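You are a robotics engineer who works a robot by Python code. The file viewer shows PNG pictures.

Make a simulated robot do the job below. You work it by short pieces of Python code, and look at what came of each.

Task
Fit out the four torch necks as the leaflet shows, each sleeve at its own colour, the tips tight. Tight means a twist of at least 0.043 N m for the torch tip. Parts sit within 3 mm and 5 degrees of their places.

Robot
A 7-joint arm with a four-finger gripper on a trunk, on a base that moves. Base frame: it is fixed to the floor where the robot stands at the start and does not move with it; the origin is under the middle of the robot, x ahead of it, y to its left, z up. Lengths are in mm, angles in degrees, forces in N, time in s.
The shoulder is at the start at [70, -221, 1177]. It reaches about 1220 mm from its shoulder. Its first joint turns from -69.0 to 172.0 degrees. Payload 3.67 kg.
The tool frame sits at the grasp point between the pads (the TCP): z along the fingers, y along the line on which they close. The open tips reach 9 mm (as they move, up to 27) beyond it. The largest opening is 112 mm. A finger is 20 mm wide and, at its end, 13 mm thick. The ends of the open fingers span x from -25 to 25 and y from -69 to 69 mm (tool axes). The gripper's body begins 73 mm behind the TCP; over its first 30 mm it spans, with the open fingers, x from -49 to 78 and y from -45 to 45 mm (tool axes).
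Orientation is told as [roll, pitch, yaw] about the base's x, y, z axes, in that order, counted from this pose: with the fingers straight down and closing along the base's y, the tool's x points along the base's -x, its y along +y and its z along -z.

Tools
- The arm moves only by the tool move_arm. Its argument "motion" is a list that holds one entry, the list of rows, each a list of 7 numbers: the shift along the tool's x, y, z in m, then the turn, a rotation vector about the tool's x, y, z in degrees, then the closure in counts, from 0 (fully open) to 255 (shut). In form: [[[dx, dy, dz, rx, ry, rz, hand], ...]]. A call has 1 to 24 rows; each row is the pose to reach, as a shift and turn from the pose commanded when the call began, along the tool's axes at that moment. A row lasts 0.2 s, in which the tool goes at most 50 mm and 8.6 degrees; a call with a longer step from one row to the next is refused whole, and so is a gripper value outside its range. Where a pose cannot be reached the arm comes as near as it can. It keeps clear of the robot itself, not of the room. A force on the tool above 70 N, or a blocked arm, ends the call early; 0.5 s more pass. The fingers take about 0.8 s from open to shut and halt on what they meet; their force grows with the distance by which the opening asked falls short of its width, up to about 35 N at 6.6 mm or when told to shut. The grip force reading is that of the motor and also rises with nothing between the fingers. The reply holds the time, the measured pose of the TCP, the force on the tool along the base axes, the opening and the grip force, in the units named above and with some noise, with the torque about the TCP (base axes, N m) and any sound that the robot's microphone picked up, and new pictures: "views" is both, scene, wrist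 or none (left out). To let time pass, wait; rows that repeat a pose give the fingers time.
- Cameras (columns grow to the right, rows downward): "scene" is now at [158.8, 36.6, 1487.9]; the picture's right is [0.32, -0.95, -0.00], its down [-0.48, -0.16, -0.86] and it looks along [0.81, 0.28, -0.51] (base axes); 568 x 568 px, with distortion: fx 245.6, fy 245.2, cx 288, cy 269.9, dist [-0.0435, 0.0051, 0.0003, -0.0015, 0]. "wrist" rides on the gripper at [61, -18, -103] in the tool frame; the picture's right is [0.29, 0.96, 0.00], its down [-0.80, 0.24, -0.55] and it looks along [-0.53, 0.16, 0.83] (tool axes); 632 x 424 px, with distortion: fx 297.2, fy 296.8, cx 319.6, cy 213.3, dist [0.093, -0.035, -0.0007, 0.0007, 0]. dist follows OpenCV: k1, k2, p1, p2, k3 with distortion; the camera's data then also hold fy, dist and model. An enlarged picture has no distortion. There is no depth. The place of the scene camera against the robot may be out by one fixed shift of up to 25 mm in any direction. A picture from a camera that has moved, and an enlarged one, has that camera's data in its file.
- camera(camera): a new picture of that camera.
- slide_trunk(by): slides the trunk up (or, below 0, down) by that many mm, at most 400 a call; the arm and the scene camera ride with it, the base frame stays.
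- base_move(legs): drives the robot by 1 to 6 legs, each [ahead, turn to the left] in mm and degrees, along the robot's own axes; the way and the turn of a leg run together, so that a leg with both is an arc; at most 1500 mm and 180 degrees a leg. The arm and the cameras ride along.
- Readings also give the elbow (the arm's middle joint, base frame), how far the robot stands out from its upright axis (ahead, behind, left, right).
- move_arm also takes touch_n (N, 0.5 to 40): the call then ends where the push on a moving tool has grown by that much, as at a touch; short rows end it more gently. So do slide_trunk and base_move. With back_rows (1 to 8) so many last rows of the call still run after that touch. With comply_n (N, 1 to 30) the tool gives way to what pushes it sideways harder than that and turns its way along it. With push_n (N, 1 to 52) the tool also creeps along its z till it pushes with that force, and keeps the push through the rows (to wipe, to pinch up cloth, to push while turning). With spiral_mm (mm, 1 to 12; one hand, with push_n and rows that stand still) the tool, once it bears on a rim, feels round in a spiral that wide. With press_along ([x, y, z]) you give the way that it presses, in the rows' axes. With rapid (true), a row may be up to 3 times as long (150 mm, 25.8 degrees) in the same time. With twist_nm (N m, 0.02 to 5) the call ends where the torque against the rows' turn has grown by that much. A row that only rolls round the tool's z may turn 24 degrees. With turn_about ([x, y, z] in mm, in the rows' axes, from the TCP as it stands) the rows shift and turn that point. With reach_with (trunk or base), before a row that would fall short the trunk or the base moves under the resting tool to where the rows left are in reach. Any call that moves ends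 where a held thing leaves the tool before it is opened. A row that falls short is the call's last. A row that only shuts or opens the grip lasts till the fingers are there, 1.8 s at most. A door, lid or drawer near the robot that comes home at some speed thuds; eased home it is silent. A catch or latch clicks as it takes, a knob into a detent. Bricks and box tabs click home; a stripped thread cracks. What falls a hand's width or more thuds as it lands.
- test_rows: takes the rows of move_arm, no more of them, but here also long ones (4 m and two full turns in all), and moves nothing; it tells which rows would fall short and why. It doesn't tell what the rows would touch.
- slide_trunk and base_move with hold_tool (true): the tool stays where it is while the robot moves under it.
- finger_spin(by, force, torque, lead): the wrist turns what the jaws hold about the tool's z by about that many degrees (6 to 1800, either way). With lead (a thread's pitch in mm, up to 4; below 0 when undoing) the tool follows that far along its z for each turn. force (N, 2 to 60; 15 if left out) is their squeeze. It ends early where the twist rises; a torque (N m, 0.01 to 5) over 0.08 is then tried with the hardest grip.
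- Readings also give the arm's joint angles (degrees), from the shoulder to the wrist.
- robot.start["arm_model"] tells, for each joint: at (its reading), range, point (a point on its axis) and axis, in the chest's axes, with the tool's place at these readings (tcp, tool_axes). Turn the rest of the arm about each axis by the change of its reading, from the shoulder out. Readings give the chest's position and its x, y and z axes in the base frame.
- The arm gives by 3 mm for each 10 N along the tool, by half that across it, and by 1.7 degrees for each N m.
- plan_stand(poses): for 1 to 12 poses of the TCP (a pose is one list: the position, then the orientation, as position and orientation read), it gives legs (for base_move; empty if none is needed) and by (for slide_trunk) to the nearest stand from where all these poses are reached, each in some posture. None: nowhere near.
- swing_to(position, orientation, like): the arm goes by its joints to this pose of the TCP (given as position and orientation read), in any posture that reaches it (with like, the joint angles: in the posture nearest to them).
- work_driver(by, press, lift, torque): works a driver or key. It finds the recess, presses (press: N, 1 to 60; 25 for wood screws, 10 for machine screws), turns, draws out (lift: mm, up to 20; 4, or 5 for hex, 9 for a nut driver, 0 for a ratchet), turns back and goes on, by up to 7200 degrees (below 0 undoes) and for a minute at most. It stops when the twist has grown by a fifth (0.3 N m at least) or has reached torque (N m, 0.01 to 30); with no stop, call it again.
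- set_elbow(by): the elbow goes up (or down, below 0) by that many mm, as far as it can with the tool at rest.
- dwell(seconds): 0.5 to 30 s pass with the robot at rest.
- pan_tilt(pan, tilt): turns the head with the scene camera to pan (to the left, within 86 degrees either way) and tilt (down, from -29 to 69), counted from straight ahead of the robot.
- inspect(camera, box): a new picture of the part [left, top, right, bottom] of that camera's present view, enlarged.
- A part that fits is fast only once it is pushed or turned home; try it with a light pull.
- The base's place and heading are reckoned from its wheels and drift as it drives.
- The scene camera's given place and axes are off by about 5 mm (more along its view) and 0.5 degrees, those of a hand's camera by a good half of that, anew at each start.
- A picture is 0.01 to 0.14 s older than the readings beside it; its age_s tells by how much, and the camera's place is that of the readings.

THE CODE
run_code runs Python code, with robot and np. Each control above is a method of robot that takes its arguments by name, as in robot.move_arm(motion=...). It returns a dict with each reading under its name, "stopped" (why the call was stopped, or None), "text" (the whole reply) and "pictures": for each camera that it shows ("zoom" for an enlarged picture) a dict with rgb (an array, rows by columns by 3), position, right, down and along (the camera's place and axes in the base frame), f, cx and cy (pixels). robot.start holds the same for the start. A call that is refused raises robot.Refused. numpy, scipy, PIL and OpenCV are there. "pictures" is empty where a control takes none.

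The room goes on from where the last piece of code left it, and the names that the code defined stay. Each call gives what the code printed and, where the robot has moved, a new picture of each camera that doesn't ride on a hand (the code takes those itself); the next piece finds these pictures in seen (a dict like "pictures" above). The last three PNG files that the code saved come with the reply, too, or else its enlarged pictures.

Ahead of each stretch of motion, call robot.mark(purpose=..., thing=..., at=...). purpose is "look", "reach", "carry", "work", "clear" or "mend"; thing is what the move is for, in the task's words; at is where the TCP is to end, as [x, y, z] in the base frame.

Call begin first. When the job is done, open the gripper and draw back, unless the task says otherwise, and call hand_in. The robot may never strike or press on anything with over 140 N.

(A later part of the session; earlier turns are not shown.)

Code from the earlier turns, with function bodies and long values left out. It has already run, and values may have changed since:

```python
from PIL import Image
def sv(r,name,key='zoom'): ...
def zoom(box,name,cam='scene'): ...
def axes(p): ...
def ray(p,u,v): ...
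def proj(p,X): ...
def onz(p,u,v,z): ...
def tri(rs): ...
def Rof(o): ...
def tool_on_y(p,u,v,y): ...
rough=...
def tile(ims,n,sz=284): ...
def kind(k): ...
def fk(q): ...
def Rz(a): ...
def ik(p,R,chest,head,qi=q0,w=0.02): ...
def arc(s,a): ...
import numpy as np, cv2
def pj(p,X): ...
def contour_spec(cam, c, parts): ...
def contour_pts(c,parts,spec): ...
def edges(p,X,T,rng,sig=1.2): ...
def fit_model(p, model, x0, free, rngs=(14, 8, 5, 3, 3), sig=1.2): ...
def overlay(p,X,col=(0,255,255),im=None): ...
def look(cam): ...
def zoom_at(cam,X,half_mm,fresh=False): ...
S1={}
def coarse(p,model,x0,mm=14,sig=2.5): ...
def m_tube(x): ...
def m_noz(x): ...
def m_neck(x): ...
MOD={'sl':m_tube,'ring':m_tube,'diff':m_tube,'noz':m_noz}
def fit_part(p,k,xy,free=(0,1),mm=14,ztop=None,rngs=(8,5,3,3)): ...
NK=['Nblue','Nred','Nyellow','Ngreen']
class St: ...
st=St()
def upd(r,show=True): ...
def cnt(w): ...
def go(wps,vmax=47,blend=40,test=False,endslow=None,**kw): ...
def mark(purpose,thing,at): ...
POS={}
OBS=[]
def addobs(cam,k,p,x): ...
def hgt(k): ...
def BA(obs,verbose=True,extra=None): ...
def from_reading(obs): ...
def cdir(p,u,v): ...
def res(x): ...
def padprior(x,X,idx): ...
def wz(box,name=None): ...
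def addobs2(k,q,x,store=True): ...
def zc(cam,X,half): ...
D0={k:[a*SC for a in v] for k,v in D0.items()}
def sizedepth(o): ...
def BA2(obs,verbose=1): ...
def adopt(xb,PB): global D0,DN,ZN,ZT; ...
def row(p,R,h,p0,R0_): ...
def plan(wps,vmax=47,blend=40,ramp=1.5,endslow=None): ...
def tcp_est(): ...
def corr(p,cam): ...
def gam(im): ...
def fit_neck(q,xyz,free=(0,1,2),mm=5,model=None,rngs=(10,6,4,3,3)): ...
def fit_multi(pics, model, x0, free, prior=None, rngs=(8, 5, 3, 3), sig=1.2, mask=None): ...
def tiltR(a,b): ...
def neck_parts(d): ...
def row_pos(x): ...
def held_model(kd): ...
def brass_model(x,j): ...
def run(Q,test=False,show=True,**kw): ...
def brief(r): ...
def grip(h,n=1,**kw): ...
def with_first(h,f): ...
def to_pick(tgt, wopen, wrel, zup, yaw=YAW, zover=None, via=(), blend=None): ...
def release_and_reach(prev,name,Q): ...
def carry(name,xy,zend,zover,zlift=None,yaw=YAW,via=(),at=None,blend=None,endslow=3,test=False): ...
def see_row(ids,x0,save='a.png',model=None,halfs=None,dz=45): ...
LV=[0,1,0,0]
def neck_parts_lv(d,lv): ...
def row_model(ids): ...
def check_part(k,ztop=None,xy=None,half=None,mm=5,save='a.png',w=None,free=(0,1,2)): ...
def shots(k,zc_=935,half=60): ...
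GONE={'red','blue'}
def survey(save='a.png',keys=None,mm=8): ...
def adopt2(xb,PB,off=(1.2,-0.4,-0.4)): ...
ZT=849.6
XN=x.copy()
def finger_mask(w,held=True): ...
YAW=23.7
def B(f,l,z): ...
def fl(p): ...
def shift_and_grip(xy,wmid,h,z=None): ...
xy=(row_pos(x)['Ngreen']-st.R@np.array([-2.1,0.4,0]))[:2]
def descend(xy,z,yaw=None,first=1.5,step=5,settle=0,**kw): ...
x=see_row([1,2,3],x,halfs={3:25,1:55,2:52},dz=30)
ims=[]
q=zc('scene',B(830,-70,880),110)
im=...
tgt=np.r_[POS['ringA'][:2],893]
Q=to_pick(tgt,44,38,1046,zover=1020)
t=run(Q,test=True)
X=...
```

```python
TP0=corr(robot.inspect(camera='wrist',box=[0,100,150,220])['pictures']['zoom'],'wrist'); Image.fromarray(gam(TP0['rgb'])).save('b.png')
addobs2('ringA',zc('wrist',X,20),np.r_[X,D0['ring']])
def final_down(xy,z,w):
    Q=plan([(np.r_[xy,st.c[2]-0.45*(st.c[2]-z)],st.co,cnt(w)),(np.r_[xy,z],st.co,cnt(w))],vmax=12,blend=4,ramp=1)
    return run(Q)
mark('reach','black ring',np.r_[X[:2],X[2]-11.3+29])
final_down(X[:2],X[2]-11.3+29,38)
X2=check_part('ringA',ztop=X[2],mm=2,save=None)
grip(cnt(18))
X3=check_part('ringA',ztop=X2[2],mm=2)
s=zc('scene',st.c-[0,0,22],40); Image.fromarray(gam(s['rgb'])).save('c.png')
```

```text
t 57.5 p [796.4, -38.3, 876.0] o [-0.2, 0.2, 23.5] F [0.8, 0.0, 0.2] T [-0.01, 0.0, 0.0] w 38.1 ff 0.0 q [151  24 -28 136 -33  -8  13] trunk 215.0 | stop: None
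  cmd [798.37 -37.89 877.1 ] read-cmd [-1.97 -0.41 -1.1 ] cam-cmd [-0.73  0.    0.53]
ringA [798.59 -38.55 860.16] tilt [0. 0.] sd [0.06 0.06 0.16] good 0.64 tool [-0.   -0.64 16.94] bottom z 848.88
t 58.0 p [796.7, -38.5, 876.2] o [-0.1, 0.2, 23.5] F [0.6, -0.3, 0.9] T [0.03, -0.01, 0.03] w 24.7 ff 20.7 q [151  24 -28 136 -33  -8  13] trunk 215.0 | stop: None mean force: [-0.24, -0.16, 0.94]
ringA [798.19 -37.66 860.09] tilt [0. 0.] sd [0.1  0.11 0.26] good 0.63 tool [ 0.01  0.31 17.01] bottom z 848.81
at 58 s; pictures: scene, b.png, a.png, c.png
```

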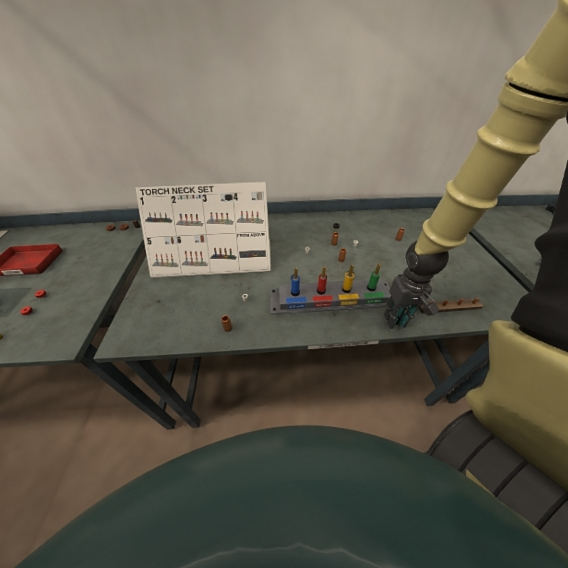

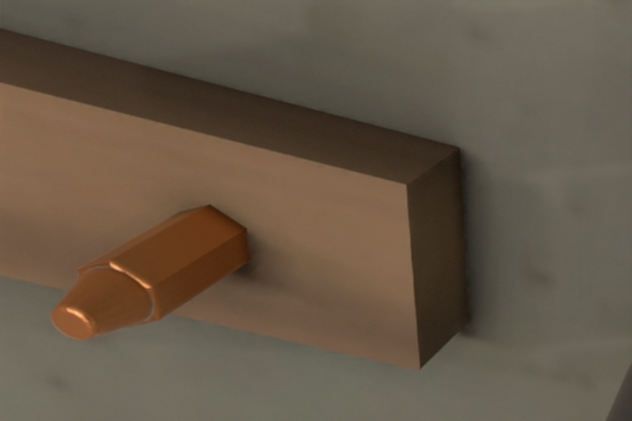

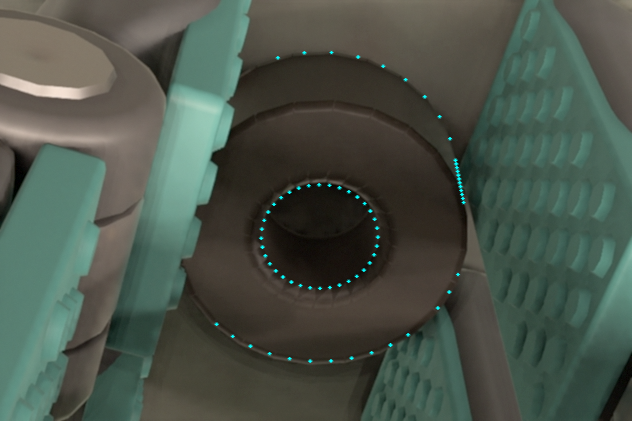

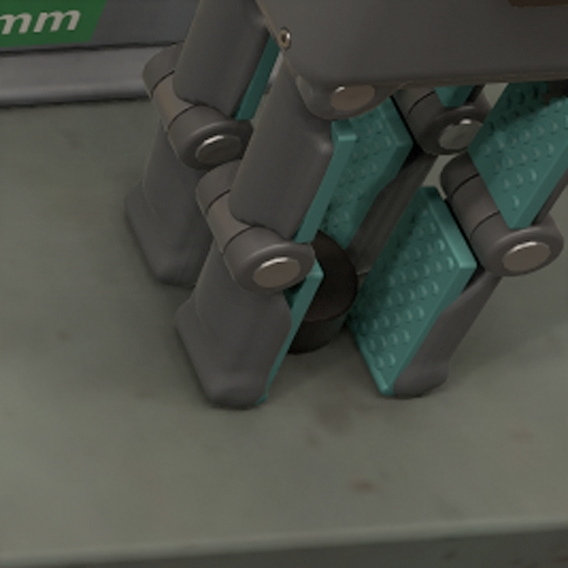

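```python
GONE.add('ringA'); HB=28.3
XN[:3]=[809.8,193.5,981.0]; NP=row_pos(XN)
carry('black ring',NP['Ngreen'][:2],981+HB+5.5,1036,zlift=1030,at=np.r_[NP['Ngreen'][:2],947+HB],blend=[70,15])
st.held=(0,13.4,17,28.3)
def see(k,x0=None,save='a.png',dz=40):
    j=NK.index(k); x0=XN if x0 is None else x0
    ids=[i for i in range(4) if -2<=i-j<=1]
    hf={i:(28 if i==j else 45 if abs(i-j)==1 else 55) for i in ids}
    x=see_row(ids,x0,halfs=hf,dz=dz,save=None); x=see_row(ids,x,halfs=hf,dz=dz,save=save)
    d=row_pos(x)[k]-st.c; print('neck-cmd',d,'tool',st.R.T@d); return x
x=see('Ngreen')
X3=check_part('ringA',ztop=st.c[2]-17,mm=0,save='b.png')
```

```text
test: every row is in reach
t 60.1 p [874.3, 46.1, 1014.7] o [-0.1, 0.2, 23.5] F [0.1, 0.6, 0.2] T [0.02, -0.01, 0.02] w 24.7 ff 33.0 q [161  20 -19 125 -22 -32  10] trunk 215.0 | stop: None
  cmd [ 874.97   45.19 1014.8 ] read-cmd [-0.67  0.91 -0.1 ] cam-cmd [-0.6   1.79  0.86]
row [810.44 193.02 981.02  23.66  81.    -0.12  -0.05] sd [0.03 0.06 0.09] [0.98, 0.97, 1.0]
row [810.45 193.05 980.99  23.65  81.    -0.13  -0.06] sd [0.03 0.06 0.09] [0.96, 0.99, 1.0]
neck-cmd [  0.46  -0.53 -33.81] tool [-0.33 -0.61 33.81]
ringA [874.53  45.11 998.67] tilt [0. 0.] sd [0.1  0.1  0.26] good 0.68 tool [ 0.38  0.13 16.13] bottom z 987.4
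at 60 s; pictures: scene, a.png, b.png
```

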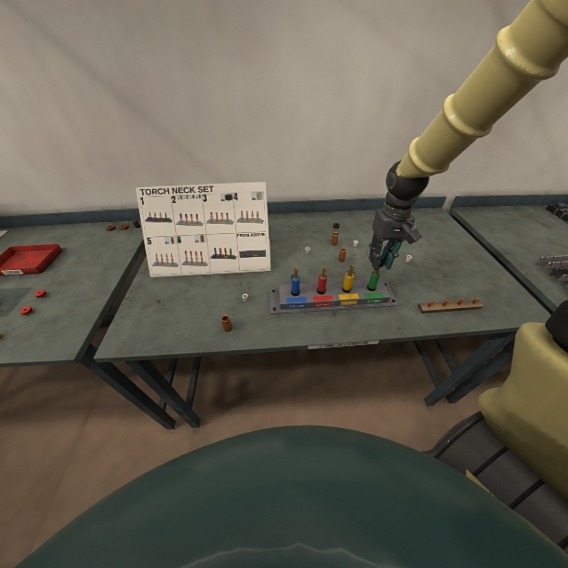

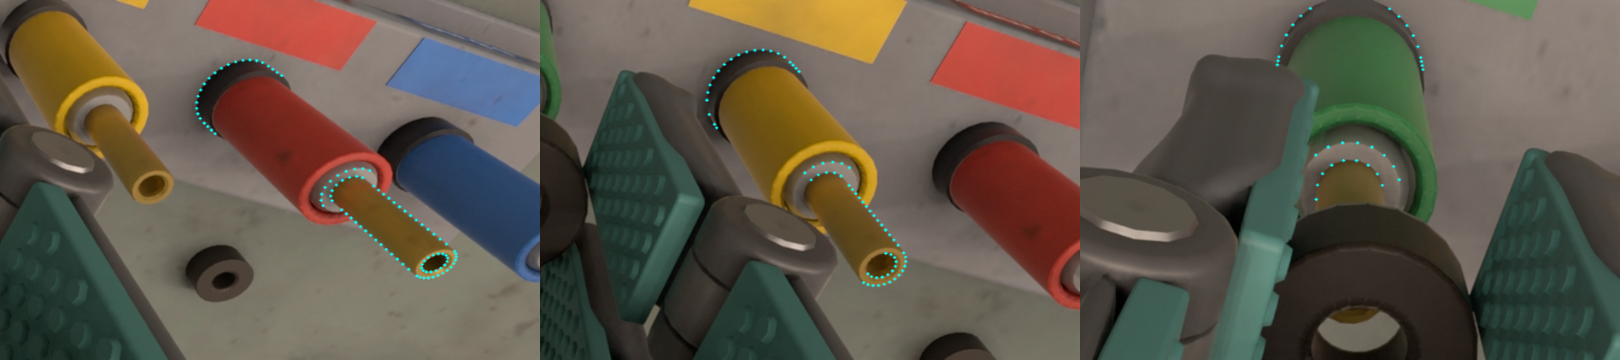

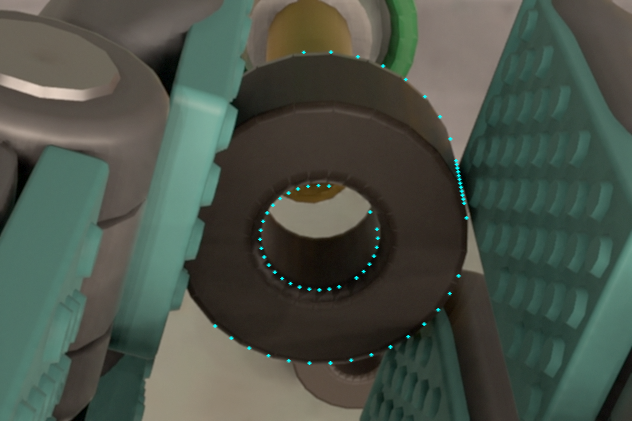

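```python
HOFF=np.array([0.05,0.28,0])
xy=(row_pos(x)['Ngreen']-st.R@HOFF)[:2]
r=descend(xy,x[2]-34.3+28.2-0.8,touch_n=8,first=2.5,settle=0)
def shots(k,zc_=955,half=50,dz=15):
    s=zc('scene',np.r_[NP[k][:2],zc_],half); w=zc('wrist',st.c-[0,0,dz],28)
    Image.fromarray(np.hstack([gam(s['rgb']),cv2.resize(gam(w['rgb']),(852,568))])).save('b.png')
shots('Ngreen'); LV[3]=2; st.held=None
x=see('Ngreen',x)
o=survey('c.png')
```

```text
t 62.6 p [874.1, 44.9, 977.3] o [0.2, 0.1, 23.6] F [-2.1, 0.1, 1.3] T [0.04, 0.04, 0.03] w 24.7 ff 33.6 q [157  21 -19 126 -23 -28  10] trunk 215.0 | stop: stopped in row 9: the force on the tool changed by as much as was asked; the commanded pose now lies on the row's line, as far along as the tool got
  cmd [875.58  44.42 977.73] read-cmd [-1.48  0.48 -0.43] cam-cmd [-0.24  1.82  0.43]
row [810.2  193.67 982.07  23.72  81.     0.07  -0.09] sd [0.05 0.06 0.09] [0.95, 0.92, 0.95]
row [810.19 193.67 982.09  23.73  81.     0.08  -0.09] sd [0.05 0.06 0.09] [0.97, 0.92, 0.94]
neck-cmd [-0.2   0.95  4.35] tool [-0.19  0.96 -4.35]
diffD [1097.63  -76.55  868.57] d [-1.94  0.45  0.55] good 0.76
at 63 s; pictures: scene, b.png, a.png, c.png
```

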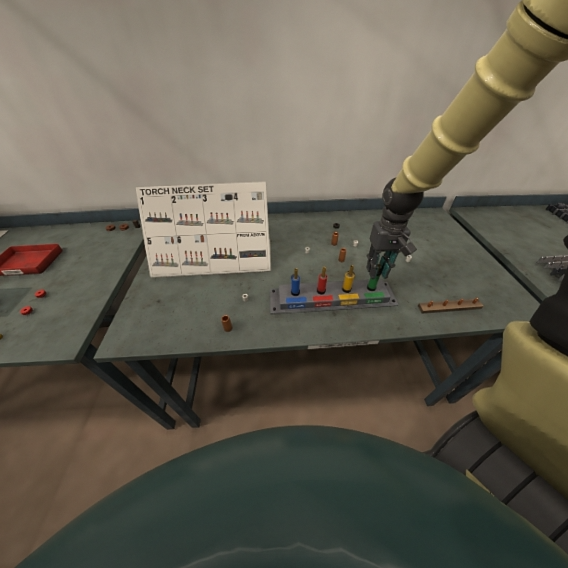

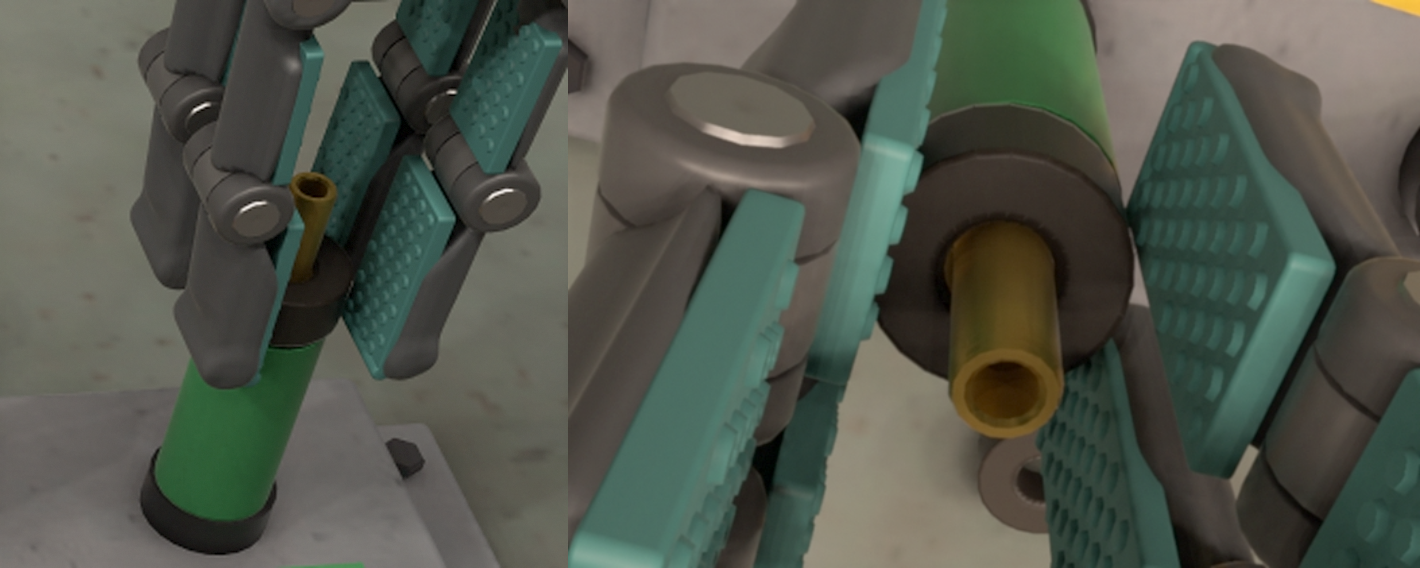

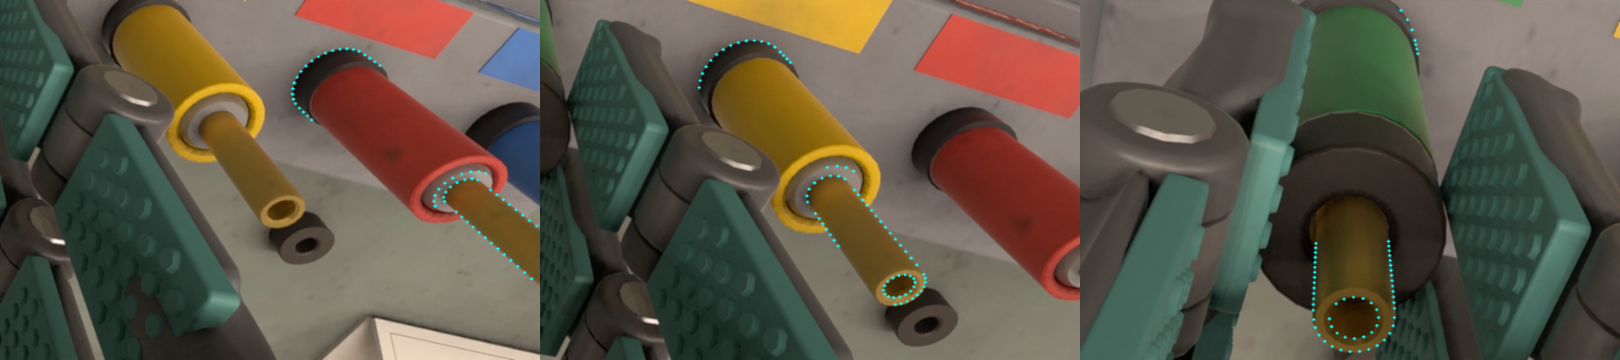

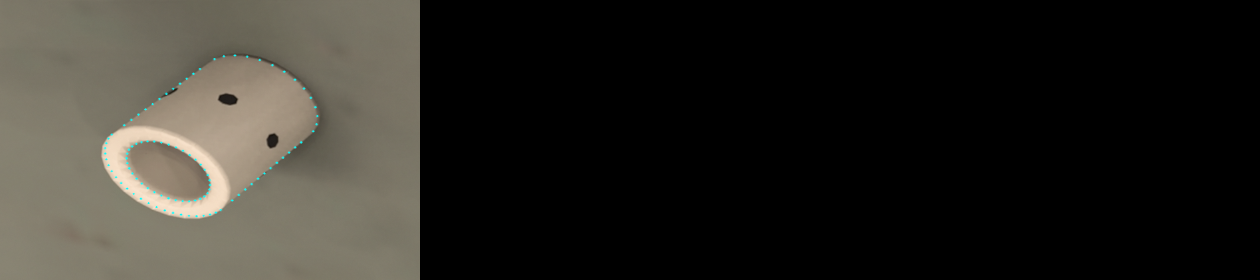

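```python
HOFF=np.array([0.0,0.42,0])
def spread(pts,y0,y1,i0=0,i1=None):
    P_=np.array([st.c]+[np.array(p,float) for p in pts]);L=np.r_[0,np.cumsum(np.linalg.norm(np.diff(P_,axis=0),axis=1))]
    i1=len(pts) if i1 is None else i1
    return y0+(y1-y0)*np.clip((L[1:]-L[i0])/(L[i1]-L[i0]),0,1)
tgt=np.r_[POS['ringD'][:2],893]
pts=[np.r_[st.c[:2],1030],np.r_[tgt[:2],1025],np.r_[tgt[:2],918],tgt]
yw=spread(pts,st.co[2],YAW+90,0,3)
Q=with_first(cnt(40),lambda:plan([(p,y,cnt(41)) for p,y in zip(pts,yw)],blend=[18,50,5],endslow=2))
print(np.array([np.r_[fl(q[:3]),q[5]] for q in Q])); t=run(Q,test=True)
if 'every row' in t:
    release_and_reach('black ring','black ring',Q)
    X=check_part('ringD',mm=7)
    s=zc('scene',B(850,-270,920),100); Image.fromarray(gam(s['rgb'])).save('b.png')
    w=look('wrist'); Image.fromarray(gam(w['rgb'])).save('c.png')
```

```text
[[ 819.59 -311.27  977.73   23.6 ]
 [ 819.59 -311.27  985.09   26.14]
 [ 819.59 -311.27 1007.18   33.77]
 [ 823.4  -309.65 1024.92   41.39]
 [ 839.23 -302.95 1028.95   49.01]
 [ 859.54 -294.34 1027.87   56.64]
 [ 878.97 -286.1  1025.88   64.26]
 [ 894.23 -279.64 1019.56   71.89]
 [ 905.01 -275.07 1008.63   79.51]
 [ 911.31 -272.4   993.05   87.13]
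 [ 913.15 -271.62  972.87   94.76]
 [ 913.15 -271.62  950.79  102.38]
 [ 913.15 -271.62  928.7   110.01]
 [ 913.15 -271.62  903.92  113.7 ]
 [ 913.15 -271.62  893.    113.7 ]]
test: every row is in reach
t 63.2 p [874.5, 44.6, 977.0] o [0.2, 0.1, 23.6] F [0.2, -0.5, 0.7] T [0.0, 0.0, -0.02] w 39.7 ff 0.0 q [157  21 -19 126 -23 -28  10] trunk 215.0 | stop: None mean force: [-0.26, 0.45, 0.2]
t 66.5 p [945.8, 120.3, 891.9] o [0.2, 0.1, 113.9] F [0.1, -0.7, 0.0] T [-0.01, 0.03, 0.01] w 40.5 ff 0.0 q [143  37   0 113 -54 -37 -51] trunk 215.0 | stop: None
  cmd [945.31 118.32 893.  ] read-cmd [ 0.49  1.98 -1.1 ] cam-cmd [-0.6   2.   -0.53]
ringD [944.8  116.32 861.62] tilt [0. 0.] sd [0.06 0.06 0.16] good 0.75 tool [ 1.57  1.18 31.39] bottom z 850.34
at 66 s; pictures: scene, a.png, b.png, c.png
```

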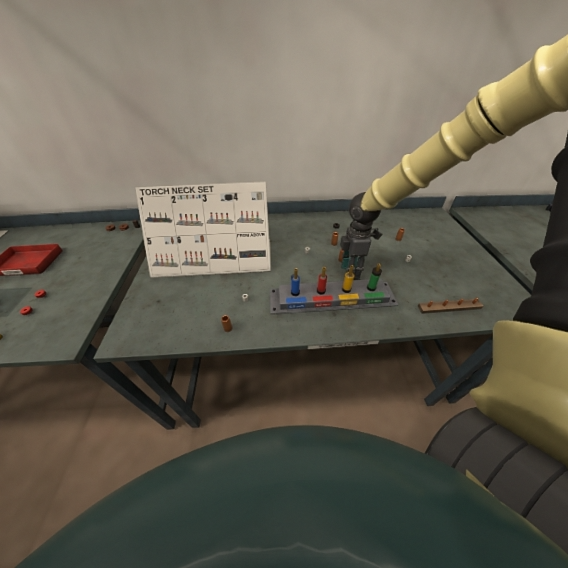

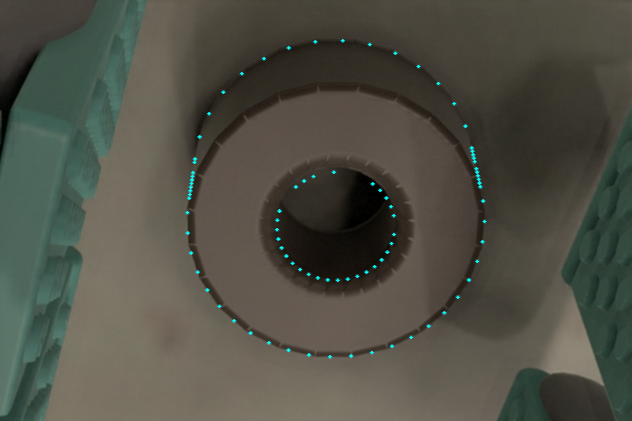

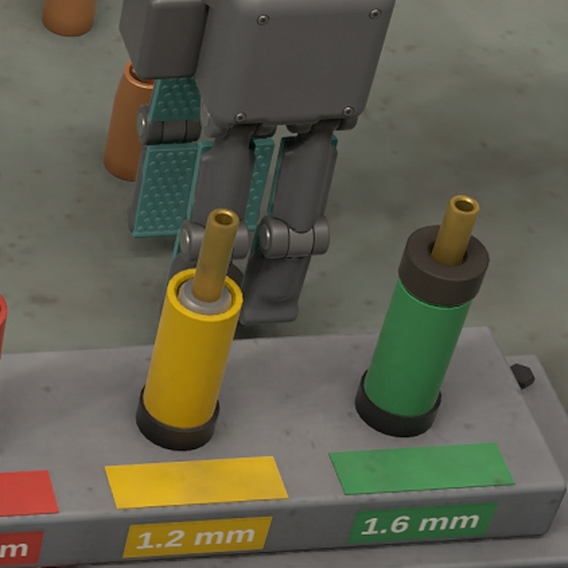

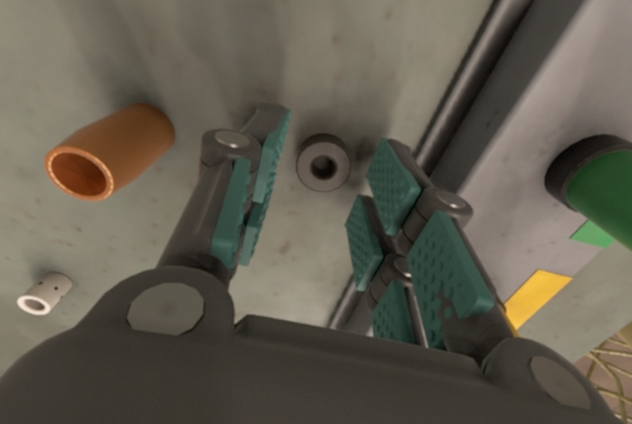

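```python
o=survey('c.png',keys=['nozA','diffA','ringD'])
def pick_small(k,X,name,w,wgrip,tipgap=2.0,h=None):
    h=D0[kind(k)][2]; z=X[2]-h+27+tipgap
    mark('reach',name,np.r_[X[:2],z])
    final_down(X[:2],z,w)
    X2=check_part(k,ztop=X[2],mm=2,save=None); d=st.R.T@(X2-st.c)
    if abs(d[0])>2.0 or abs(d[1])>3.5 or d[2]+h<27.0: print('NOT GRIPPING',d); return None
    grip(cnt(wgrip)); X3=check_part(k,ztop=X2[2],mm=2,save='b.png'); GONE.add(k)
    d3=st.R.T@(X3-st.c); return d3,d[2]+h
res_=pick_small('ringD',X,'black ring',38,18); print(res_)
if res_:
    HB=res_[1]
    carry('black ring',NP['Nyellow'][:2]+[0.2,0],981+HB+5.5,1036,zlift=1032,yaw=YAW+90,at=np.r_[NP['Nyellow'][:2],947+HB],blend=[35,15])
    st.held=(0,13.4,HB-11.3,HB)
    w=look('wrist'); Image.fromarray(gam(w['rgb'])).save('a.png')
```

```text
nozA [1017.78  159.76  899.66] d [ 0.43 -1.44 -0.44] good 0.86
ringD [944.82 116.28 861.67] d [-0.5  -2.04  0.77] good 0.69
t 67.5 p [943.6, 116.1, 879.1] o [0.2, 0.0, 113.9] F [0.6, 0.1, 0.4] T [0.0, 0.01, 0.02] w 38.7 ff 0.1 q [142  37   0 113 -55 -36 -51] trunk 215.0 | stop: None
  cmd [944.8  116.32 879.34] read-cmd [-1.2  -0.22 -0.24] cam-cmd [-1.95  0.87 -0.67]
ringD [945.4  117.28 860.86] tilt [0. 0.] sd [0.06 0.07 0.15] good 0.83 tool [-0.64 -1.01 18.48] bottom z 849.58
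t 68.3 p [944.3, 116.4, 878.9] o [0.3, 0.0, 113.9] F [-0.3, -0.3, 0.0] T [-0.02, 0.03, 0.0] w 24.8 ff 31.2 q [142  38   0 113 -55 -36 -51] trunk 215.0 | stop: None mean force: [-0.06, -0.11, -0.02]
ringD [944.23 116.46 861.3 ] tilt [0. 0.] sd [0.1  0.09 0.22] good 0.78 tool [-0.36  0.37 18.04] bottom z 850.03
(array([-0.36,  0.37, 18.04]), np.float64(29.759561337311247))
test: every row is in reach
t 70.4 p [840.6, 119.6, 1015.2] o [0.3, 0.0, 113.9] F [0.1, 0.3, 0.3] T [0.03, -0.01, -0.02] w 24.8 ff 31.2 q [161  34  -1 127 -50 -43 -47] trunk 215.0 | stop: None
  cmd [ 842.58  119.34 1016.26] read-cmd [-1.98  0.26 -1.06] cam-cmd [-2.21 -0.03 -1.05]
at 70 s; pictures: scene, c.png, b.png, a.png
```

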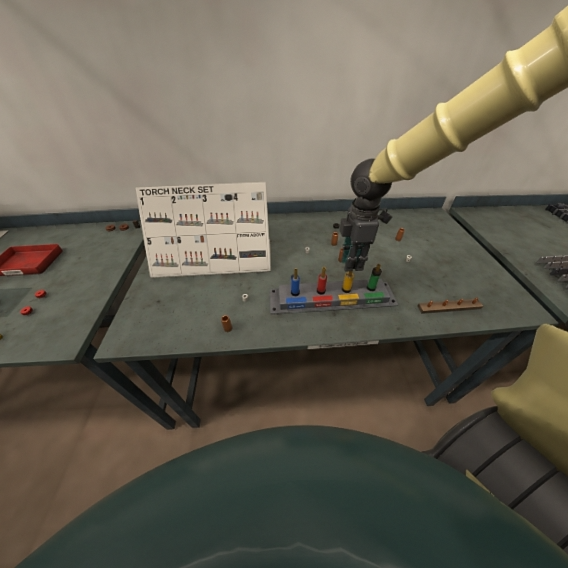

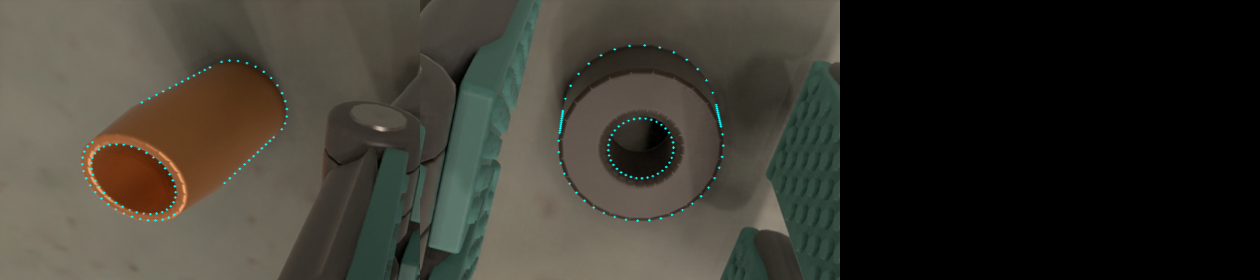

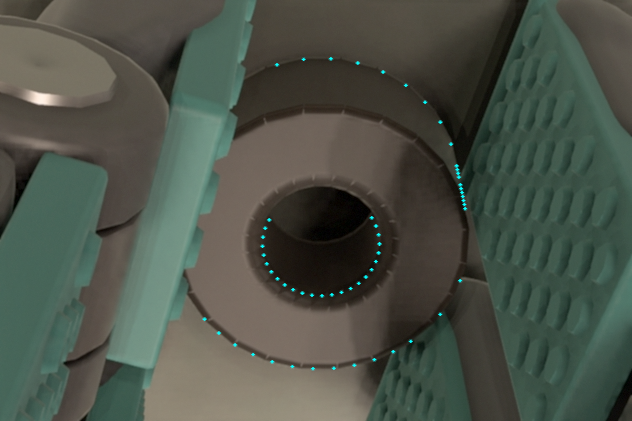

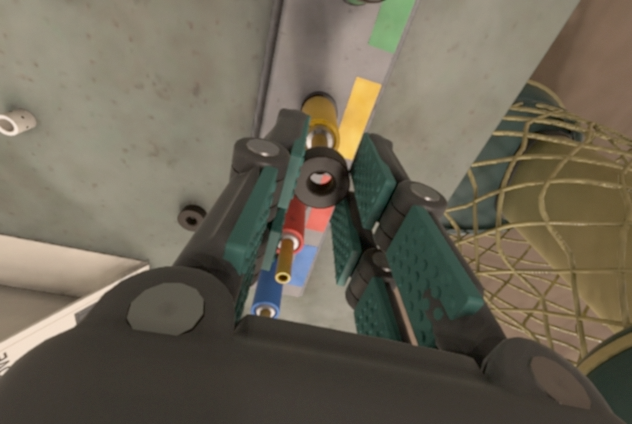

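```python
def see_gen(k,views,x0,save='a.png',nomask=()):
    j=NK.index(k); x=x0.copy(); np_=row_pos(x0)
    pics=[zc('wrist',np_[NK[i]]-[0,0,dz],h) for i,dz,h in views]; ids=[v[0] for v in views]
    fm=finger_mask(st.r['grip_width'])
    def mask(p,X):
        for n in nomask:
            if p is pics[n]: return np.ones(len(X))
        return fm(p,X)
    pr=[3,3,3,.1,1,.12,.12]+[1]*8
    for rr in [(16,12,8,5),(6,4,3,3)]:
        x[3]=x0[3];x[5:7]=x0[5:7]
        x,info,sd=fit_multi(pics,row_model(ids),x,[0,1,2,3,5,6],prior=pr,mask=mask,rngs=rr)
    print('row',x[:7],'sd',sd[:3],[i['good'] for i in info])
    if save: Image.fromarray(np.hstack([cv2.resize(gam(overlay(p,i['X'][i['w']>0.2])),(632,421)) for p,i in zip(pics,info)])).save(save)
    d=row_pos(x)[k]-st.c; print('neck-cmd',d,'tool',st.R.T@d); return x
x0=XN.copy(); x0[:3]+=[1.5,0,1]
x=see_gen('Nyellow',[(2,50,32),(1,18,28)],x0,nomask=(1,))
```

```text
row [810.59 192.96 982.43  23.7   81.    -0.02   0.07] sd [0.06 0.09 0.13] [0.88, 0.92]
neck-cmd [  0.57  -0.55 -33.83] tool [ 0.73 -0.48 33.83]
at 70 s; pictures: a.png
```

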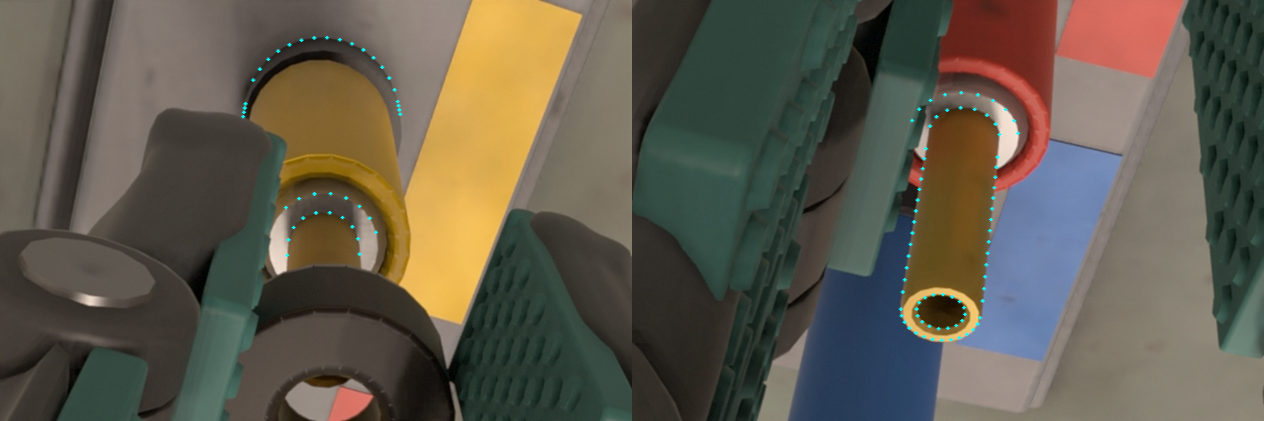

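```python
def aim(x,k,off=None,g=0.85):
    off=HOFF if off is None else np.array(off,float)
    xy=(row_pos(x)[k]-st.R@off)[:2]; return st.c[:2]+g*(xy-st.c[:2])
r=descend(aim(x,'Nyellow',[-0.15,0.4,0]),x[2]-34.3+HB-0.6,touch_n=8,first=2.5)
shots('Nyellow'); LV[2]=2; st.held=None
x=see_gen('Nyellow',[(2,20,25),(1,18,28)],x,nomask=())
o=survey('c.png',keys=['ringC','diffA','diffB','nozA','nozB'])
```

```text
t 73.0 p [842.5, 119.1, 978.6] o [0.3, 0.1, 113.9] F [0.8, -2.5, 1.7] T [-0.01, 0.02, 0.02] w 24.8 ff 31.2 q [157  34  -2 127 -53 -39 -45] trunk 215.0 | stop: stopped in row 9: the force on the tool changed by as much as was asked; the commanded pose now lies on the row's line, as far along as the tool got
  cmd [843.43 118.9  978.35] read-cmd [-0.93  0.2   0.25] cam-cmd [-2.18  0.95 -0.25]
row [810.28 192.26 982.4   23.74  81.    -0.31  -0.25] sd [0.18 0.23 0.3 ] [0.88, 0.95]
neck-cmd [-0.54 -0.78  4.05] tool [ 0.5   0.84 -4.04]
diffB [1117.85  117.59  868.26] d [-8.   -8.    0.23] good 0.0
at 73 s; pictures: scene, b.png, a.png, c.png
```

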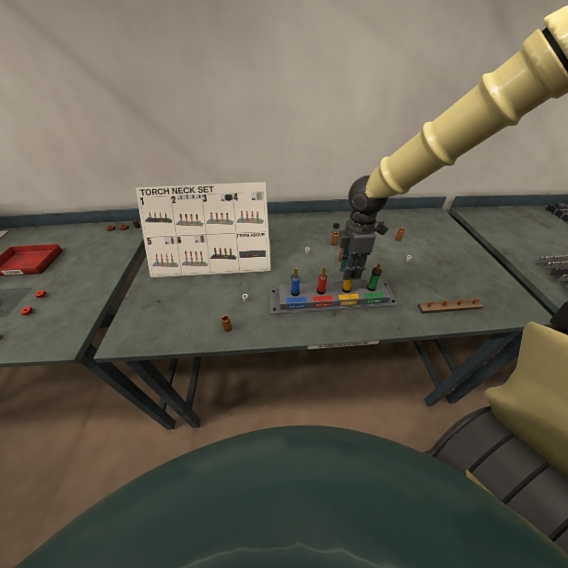

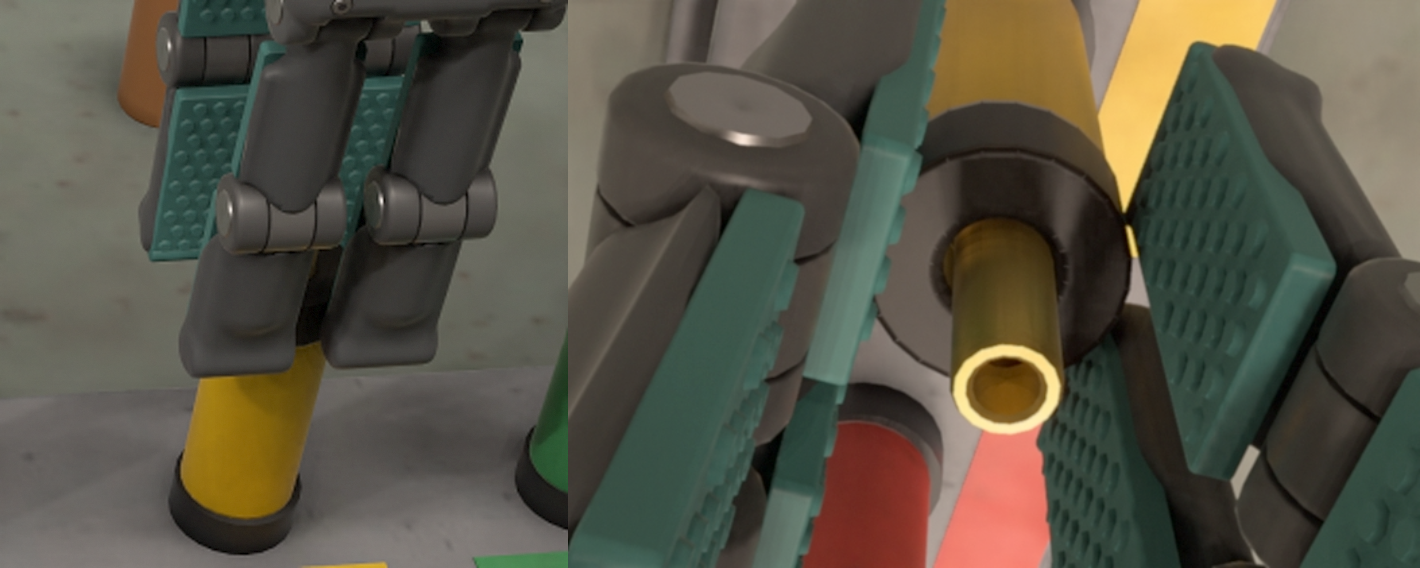

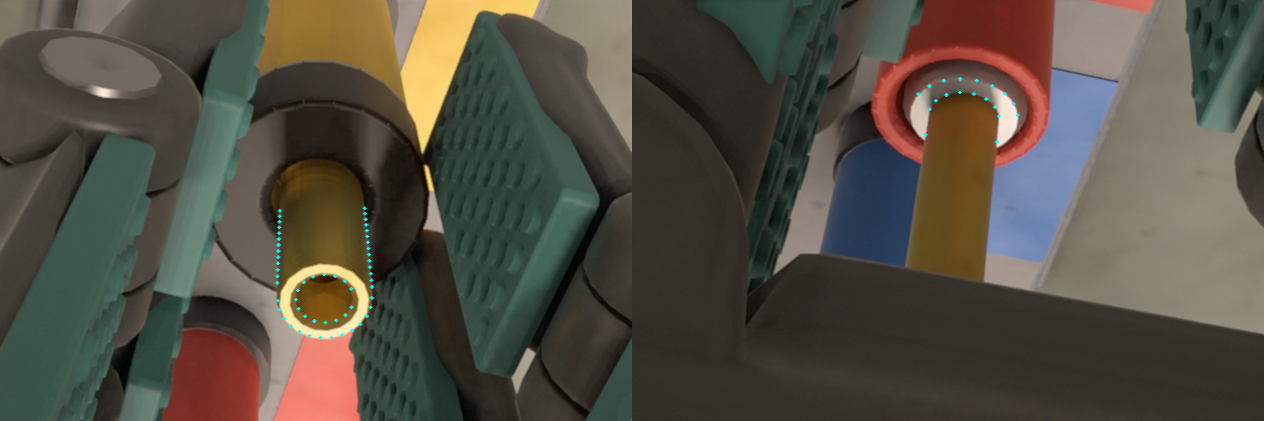

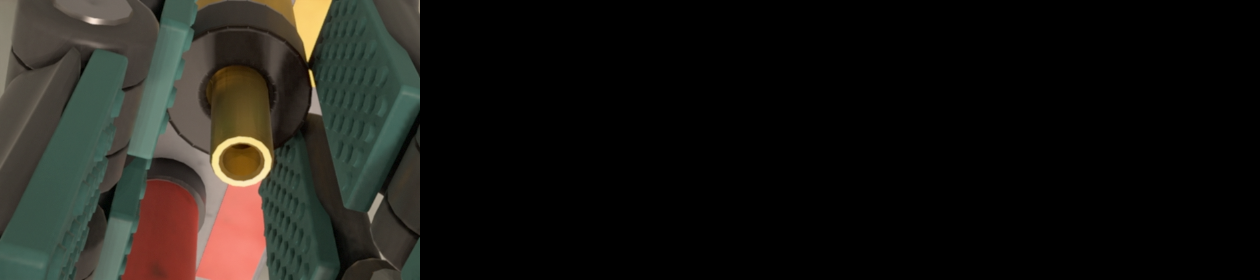

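```python
HOFF=np.array([0.0,0.55,0])
tgt=np.r_[POS['ringC'][:2]+[0,-0.5],893]
Q=to_pick(tgt,41,40,1034,yaw=YAW+90,zover=1020,blend=[20,50]); print(np.array([np.r_[fl(q[:3]),q[5]] for q in Q])); t=run(Q,test=True)
if 'every row' in t:
    release_and_reach('black ring','black ring',Q)
    X=check_part('ringC',mm=7)
    w=look('wrist'); Image.fromarray(gam(w['rgb'])).save('c.png')
```

```text
[[ 820.09 -230.14  978.35  113.7 ]
 [ 820.09 -230.14  994.02  113.7 ]
 [ 827.87 -217.09 1032.47  113.7 ]
 [ 851.85 -176.83 1029.1   113.7 ]
 [ 875.82 -136.57 1025.41  113.7 ]
 [ 899.22  -97.28 1016.55  113.7 ]
 [ 910.73  -77.95  977.59  113.7 ]
 [ 910.89  -77.68  930.6   113.7 ]
 [ 910.89  -77.68  902.4   113.7 ]
 [ 910.89  -77.68  893.    113.7 ]]
test: every row is in reach
t 73.5 p [841.9, 119.4, 978.7] o [0.3, 0.0, 113.9] F [0.0, -0.1, -0.4] T [0.0, -0.04, 0.0] w 39.5 ff 0.3 q [157  34  -2 127 -53 -39 -45] trunk 215.0 | stop: None mean force: [-0.07, -1.35, 0.05]
t 75.9 p [864.5, 295.7, 893.1] o [0.2, -0.1, 114.0] F [-0.3, -0.6, 0.0] T [-0.02, 0.0, 0.01] w 40.7 ff 0.1 q [136  21  13 112 -46 -34 -40] trunk 215.0 | stop: None
  cmd [865.29 295.01 893.  ] read-cmd [-0.79  0.69  0.1 ] cam-cmd [-0.71  1.07  1.88]
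ringC [865.43 293.49 859.62] tilt [0. 0.] sd [0.06 0.06 0.17] good 0.82 tool [ 1.5   0.37 33.38] bottom z 848.35
at 76 s; pictures: scene, a.png, c.png
```

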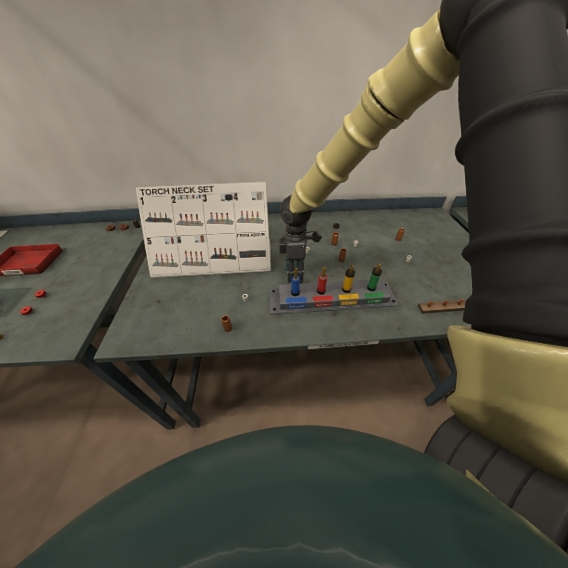

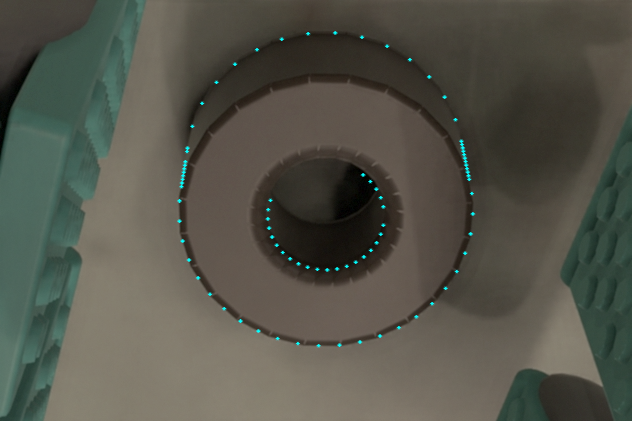

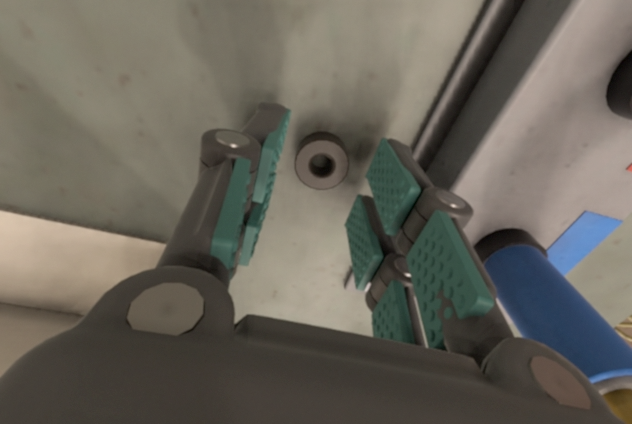

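```python
addobs2('ringC',zc('wrist',X,20),np.r_[X,D0['ring']])
Xa=X.copy(); Xa[:2]=st.c[:2]+0.8*(X[:2]-st.c[:2]); Xa[2]+=0.4
res_=pick_small('ringC',Xa,'black ring',38,18); print(res_)
XN[:3]=[810.5,192.7,981.6]; NP=row_pos(XN)
if res_:
    HB=res_[1]
    carry('black ring',NP['Nred'][:2],981.6+HB+5,1036,zlift=1032,yaw=YAW+90,at=np.r_[NP['Nred'][:2],947+HB],blend=[35,15])
    st.held=(0,13.4,HB-11.3,HB)
    x=see_gen('Nred',[(1,50,32),(0,18,28)],XN,nomask=(1,))
```

```text
t 77.1 p [864.2, 293.6, 877.0] o [0.2, -0.1, 114.0] F [-0.4, 0.7, -0.1] T [-0.02, 0.02, 0.01] w 38.0 ff 0.0 q [134  20  12 112 -46 -32 -39] trunk 215.0 | stop: None
  cmd [865.41 293.8  877.75] read-cmd [-1.21 -0.2  -0.75] cam-cmd [-1.92  0.38  0.43]
ringC [865.95 294.71 860.71] tilt [0. 0.] sd [0.06 0.07 0.15] good 0.84 tool [-0.58 -0.93 17.04] bottom z 849.43
t 77.7 p [864.7, 293.4, 877.0] o [0.2, -0.1, 114.0] F [0.2, 0.1, 1.9] T [0.02, -0.01, 0.0] w 25.3 ff 20.3 q [134  20  12 112 -46 -32 -39] trunk 215.0 | stop: None mean force: [-0.07, -0.07, 0.64]
ringC [864.79 294.27 861.2 ] tilt [0. 0.] sd [0.13 0.1  0.26] good 0.77 tool [-0.66  0.31 16.55] bottom z 849.92
(array([-0.66,  0.31, 16.55]), np.float64(28.31260867611035))
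test: every row is in reach
t 79.9 p [807.6, 191.8, 1015.9] o [0.2, -0.1, 114.0] F [0.1, -0.5, -0.3] T [-0.01, 0.01, 0.01] w 25.3 ff 34.0 q [156  28   7 126 -47 -41 -41] trunk 215.0 | stop: None
  cmd [ 810.5   192.7  1014.91] read-cmd [-2.9  -0.9   0.99] cam-cmd [-4.02  0.38  0.47]
row [811.06 192.85 981.07  23.81  81.    -0.01   0.05] sd [0.09 0.09 0.1 ] [0.84, 0.93]
neck-cmd [  0.56   0.15 -33.84] tool [ 0.15 -0.69 33.84]
at 80 s; pictures: scene, b.png, a.png
```

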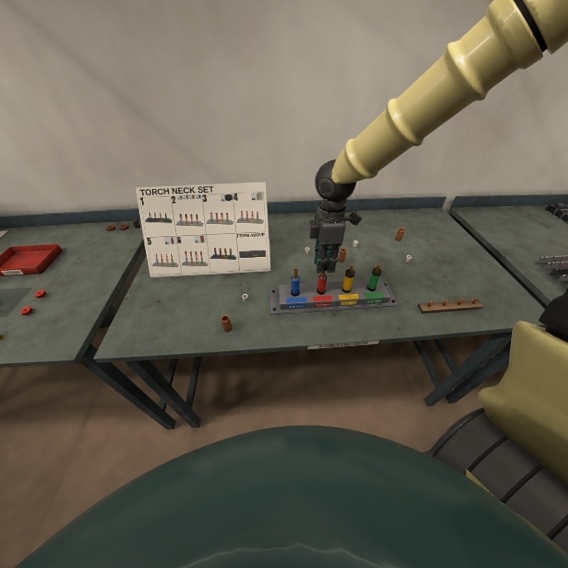

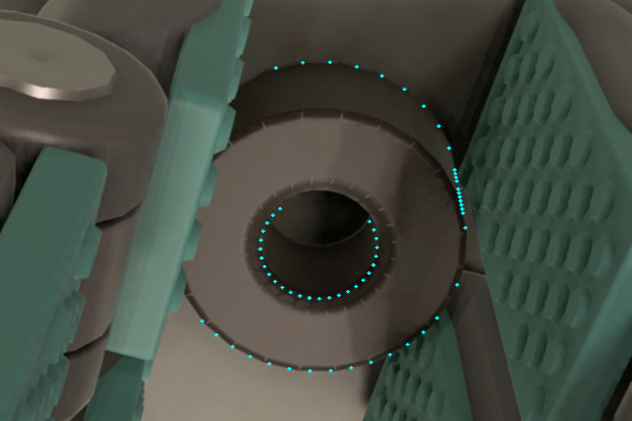

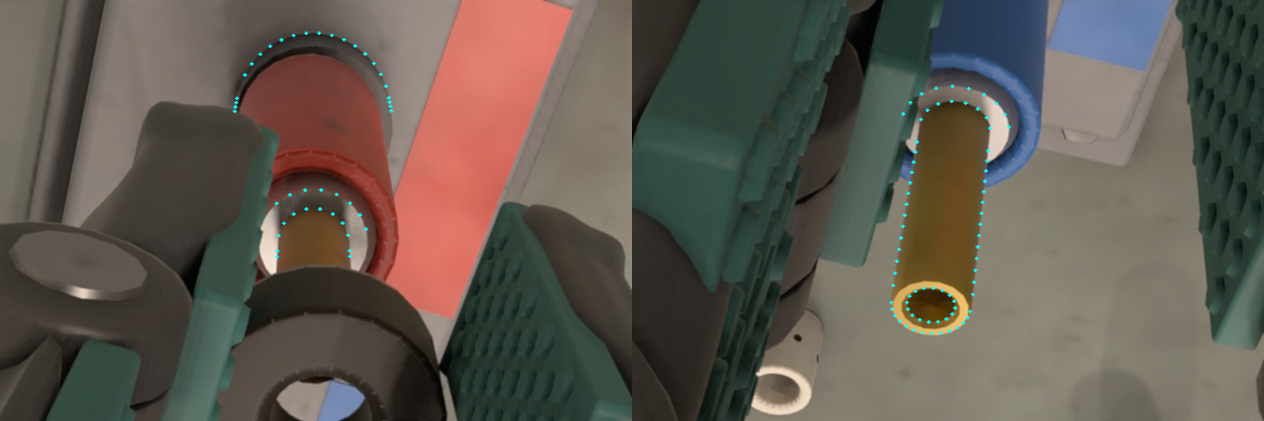

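```python
r=descend(aim(x,'Nred',[-0.6,0.5,0]),x[2]-34.3+HB+0.2,touch_n=8,first=2.5)
shots('Nred'); LV[1]=2; st.held=None
x=see_gen('Nred',[(1,20,25),(0,18,28)],x,nomask=())
xb,PB=BA2(OBS,1); 
for k in PB:
    if k not in GONE: print(k,PB[k],PB[k]+[1.2,-.4,-.4]-POS[k])
```

```text
t 81.2 p [809.3, 192.9, 1011.2] o [0.2, 0.0, 114.0] F [-0.3, -2.2, -0.1] T [-0.05, 0.0, 0.0] w 25.3 ff 33.8 q [156  28   7 126 -47 -40 -41] trunk 215.0 | stop: stopped in row 4: the force on the tool changed by as much as was asked; the commanded pose now lies on the row's line, as far along as the tool got
  cmd [ 811.57  192.54 1007.77] read-cmd [-2.27  0.36  3.43] cam-cmd [-2.22  0.68  3.2 ]
row [809.55 193.96 979.29  23.8   81.    -0.46   0.01] sd [0.16 0.18 0.41] [0.74, 0.87]
neck-cmd [ -2.02   1.42 -28.48] tool [-2.12  1.17 28.48]
wrist [-0.4  -0.02  1.65  0.04  0.18  0.06] sd [0.36 0.38 0.78 0.13 0.09 0.1 ]
scene [ 1.57  9.93 -1.13  0.37 -0.26 -0.14]
ZT,ZN,scale [849.65 982.45  -0.4 ] [0.87 0.96 0.23] cost 16.8
Nblue [777.83 265.79 982.45] [ 0.2  -0.33 -0.05]
Ngreen [874.99  45.44 982.45] [ 0.06 -0.27 -0.05]
Nred [810.24 192.25 982.45] [ 0.16 -0.3  -0.04]
Nyellow [842.61 118.88 982.45] [ 0.1  -0.26 -0.05]
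diffA [1018.83  295.47  868.31] [ 0.12 -0.2  -0.11]
diffB [1124.55  125.93  868.31] [-0.1  -0.06 -0.11]
diffC [725.99 413.42 868.68] [ 0.41 -0.42 -0.08]
diffD [1097.8   -76.2   868.39] [-0.58  0.4  -0.03]
nozA [1017.25  161.31  899.93] [ 1.1  -0.28 -0.57]
nozB [1105.45  207.41  900.39] [-0.05 -0.16 -0.11]
nozC [613.41 413.71 900.  ] [ 0.36 -0.36 -0.12]
nozD [1225.74  -39.76  900.39] [-0.42  0.17 -0.11]
ringB [1230.99  223.47  860.93] [-0.15 -0.08 -0.11]
at 81 s; pictures: scene, b.png, a.png
```

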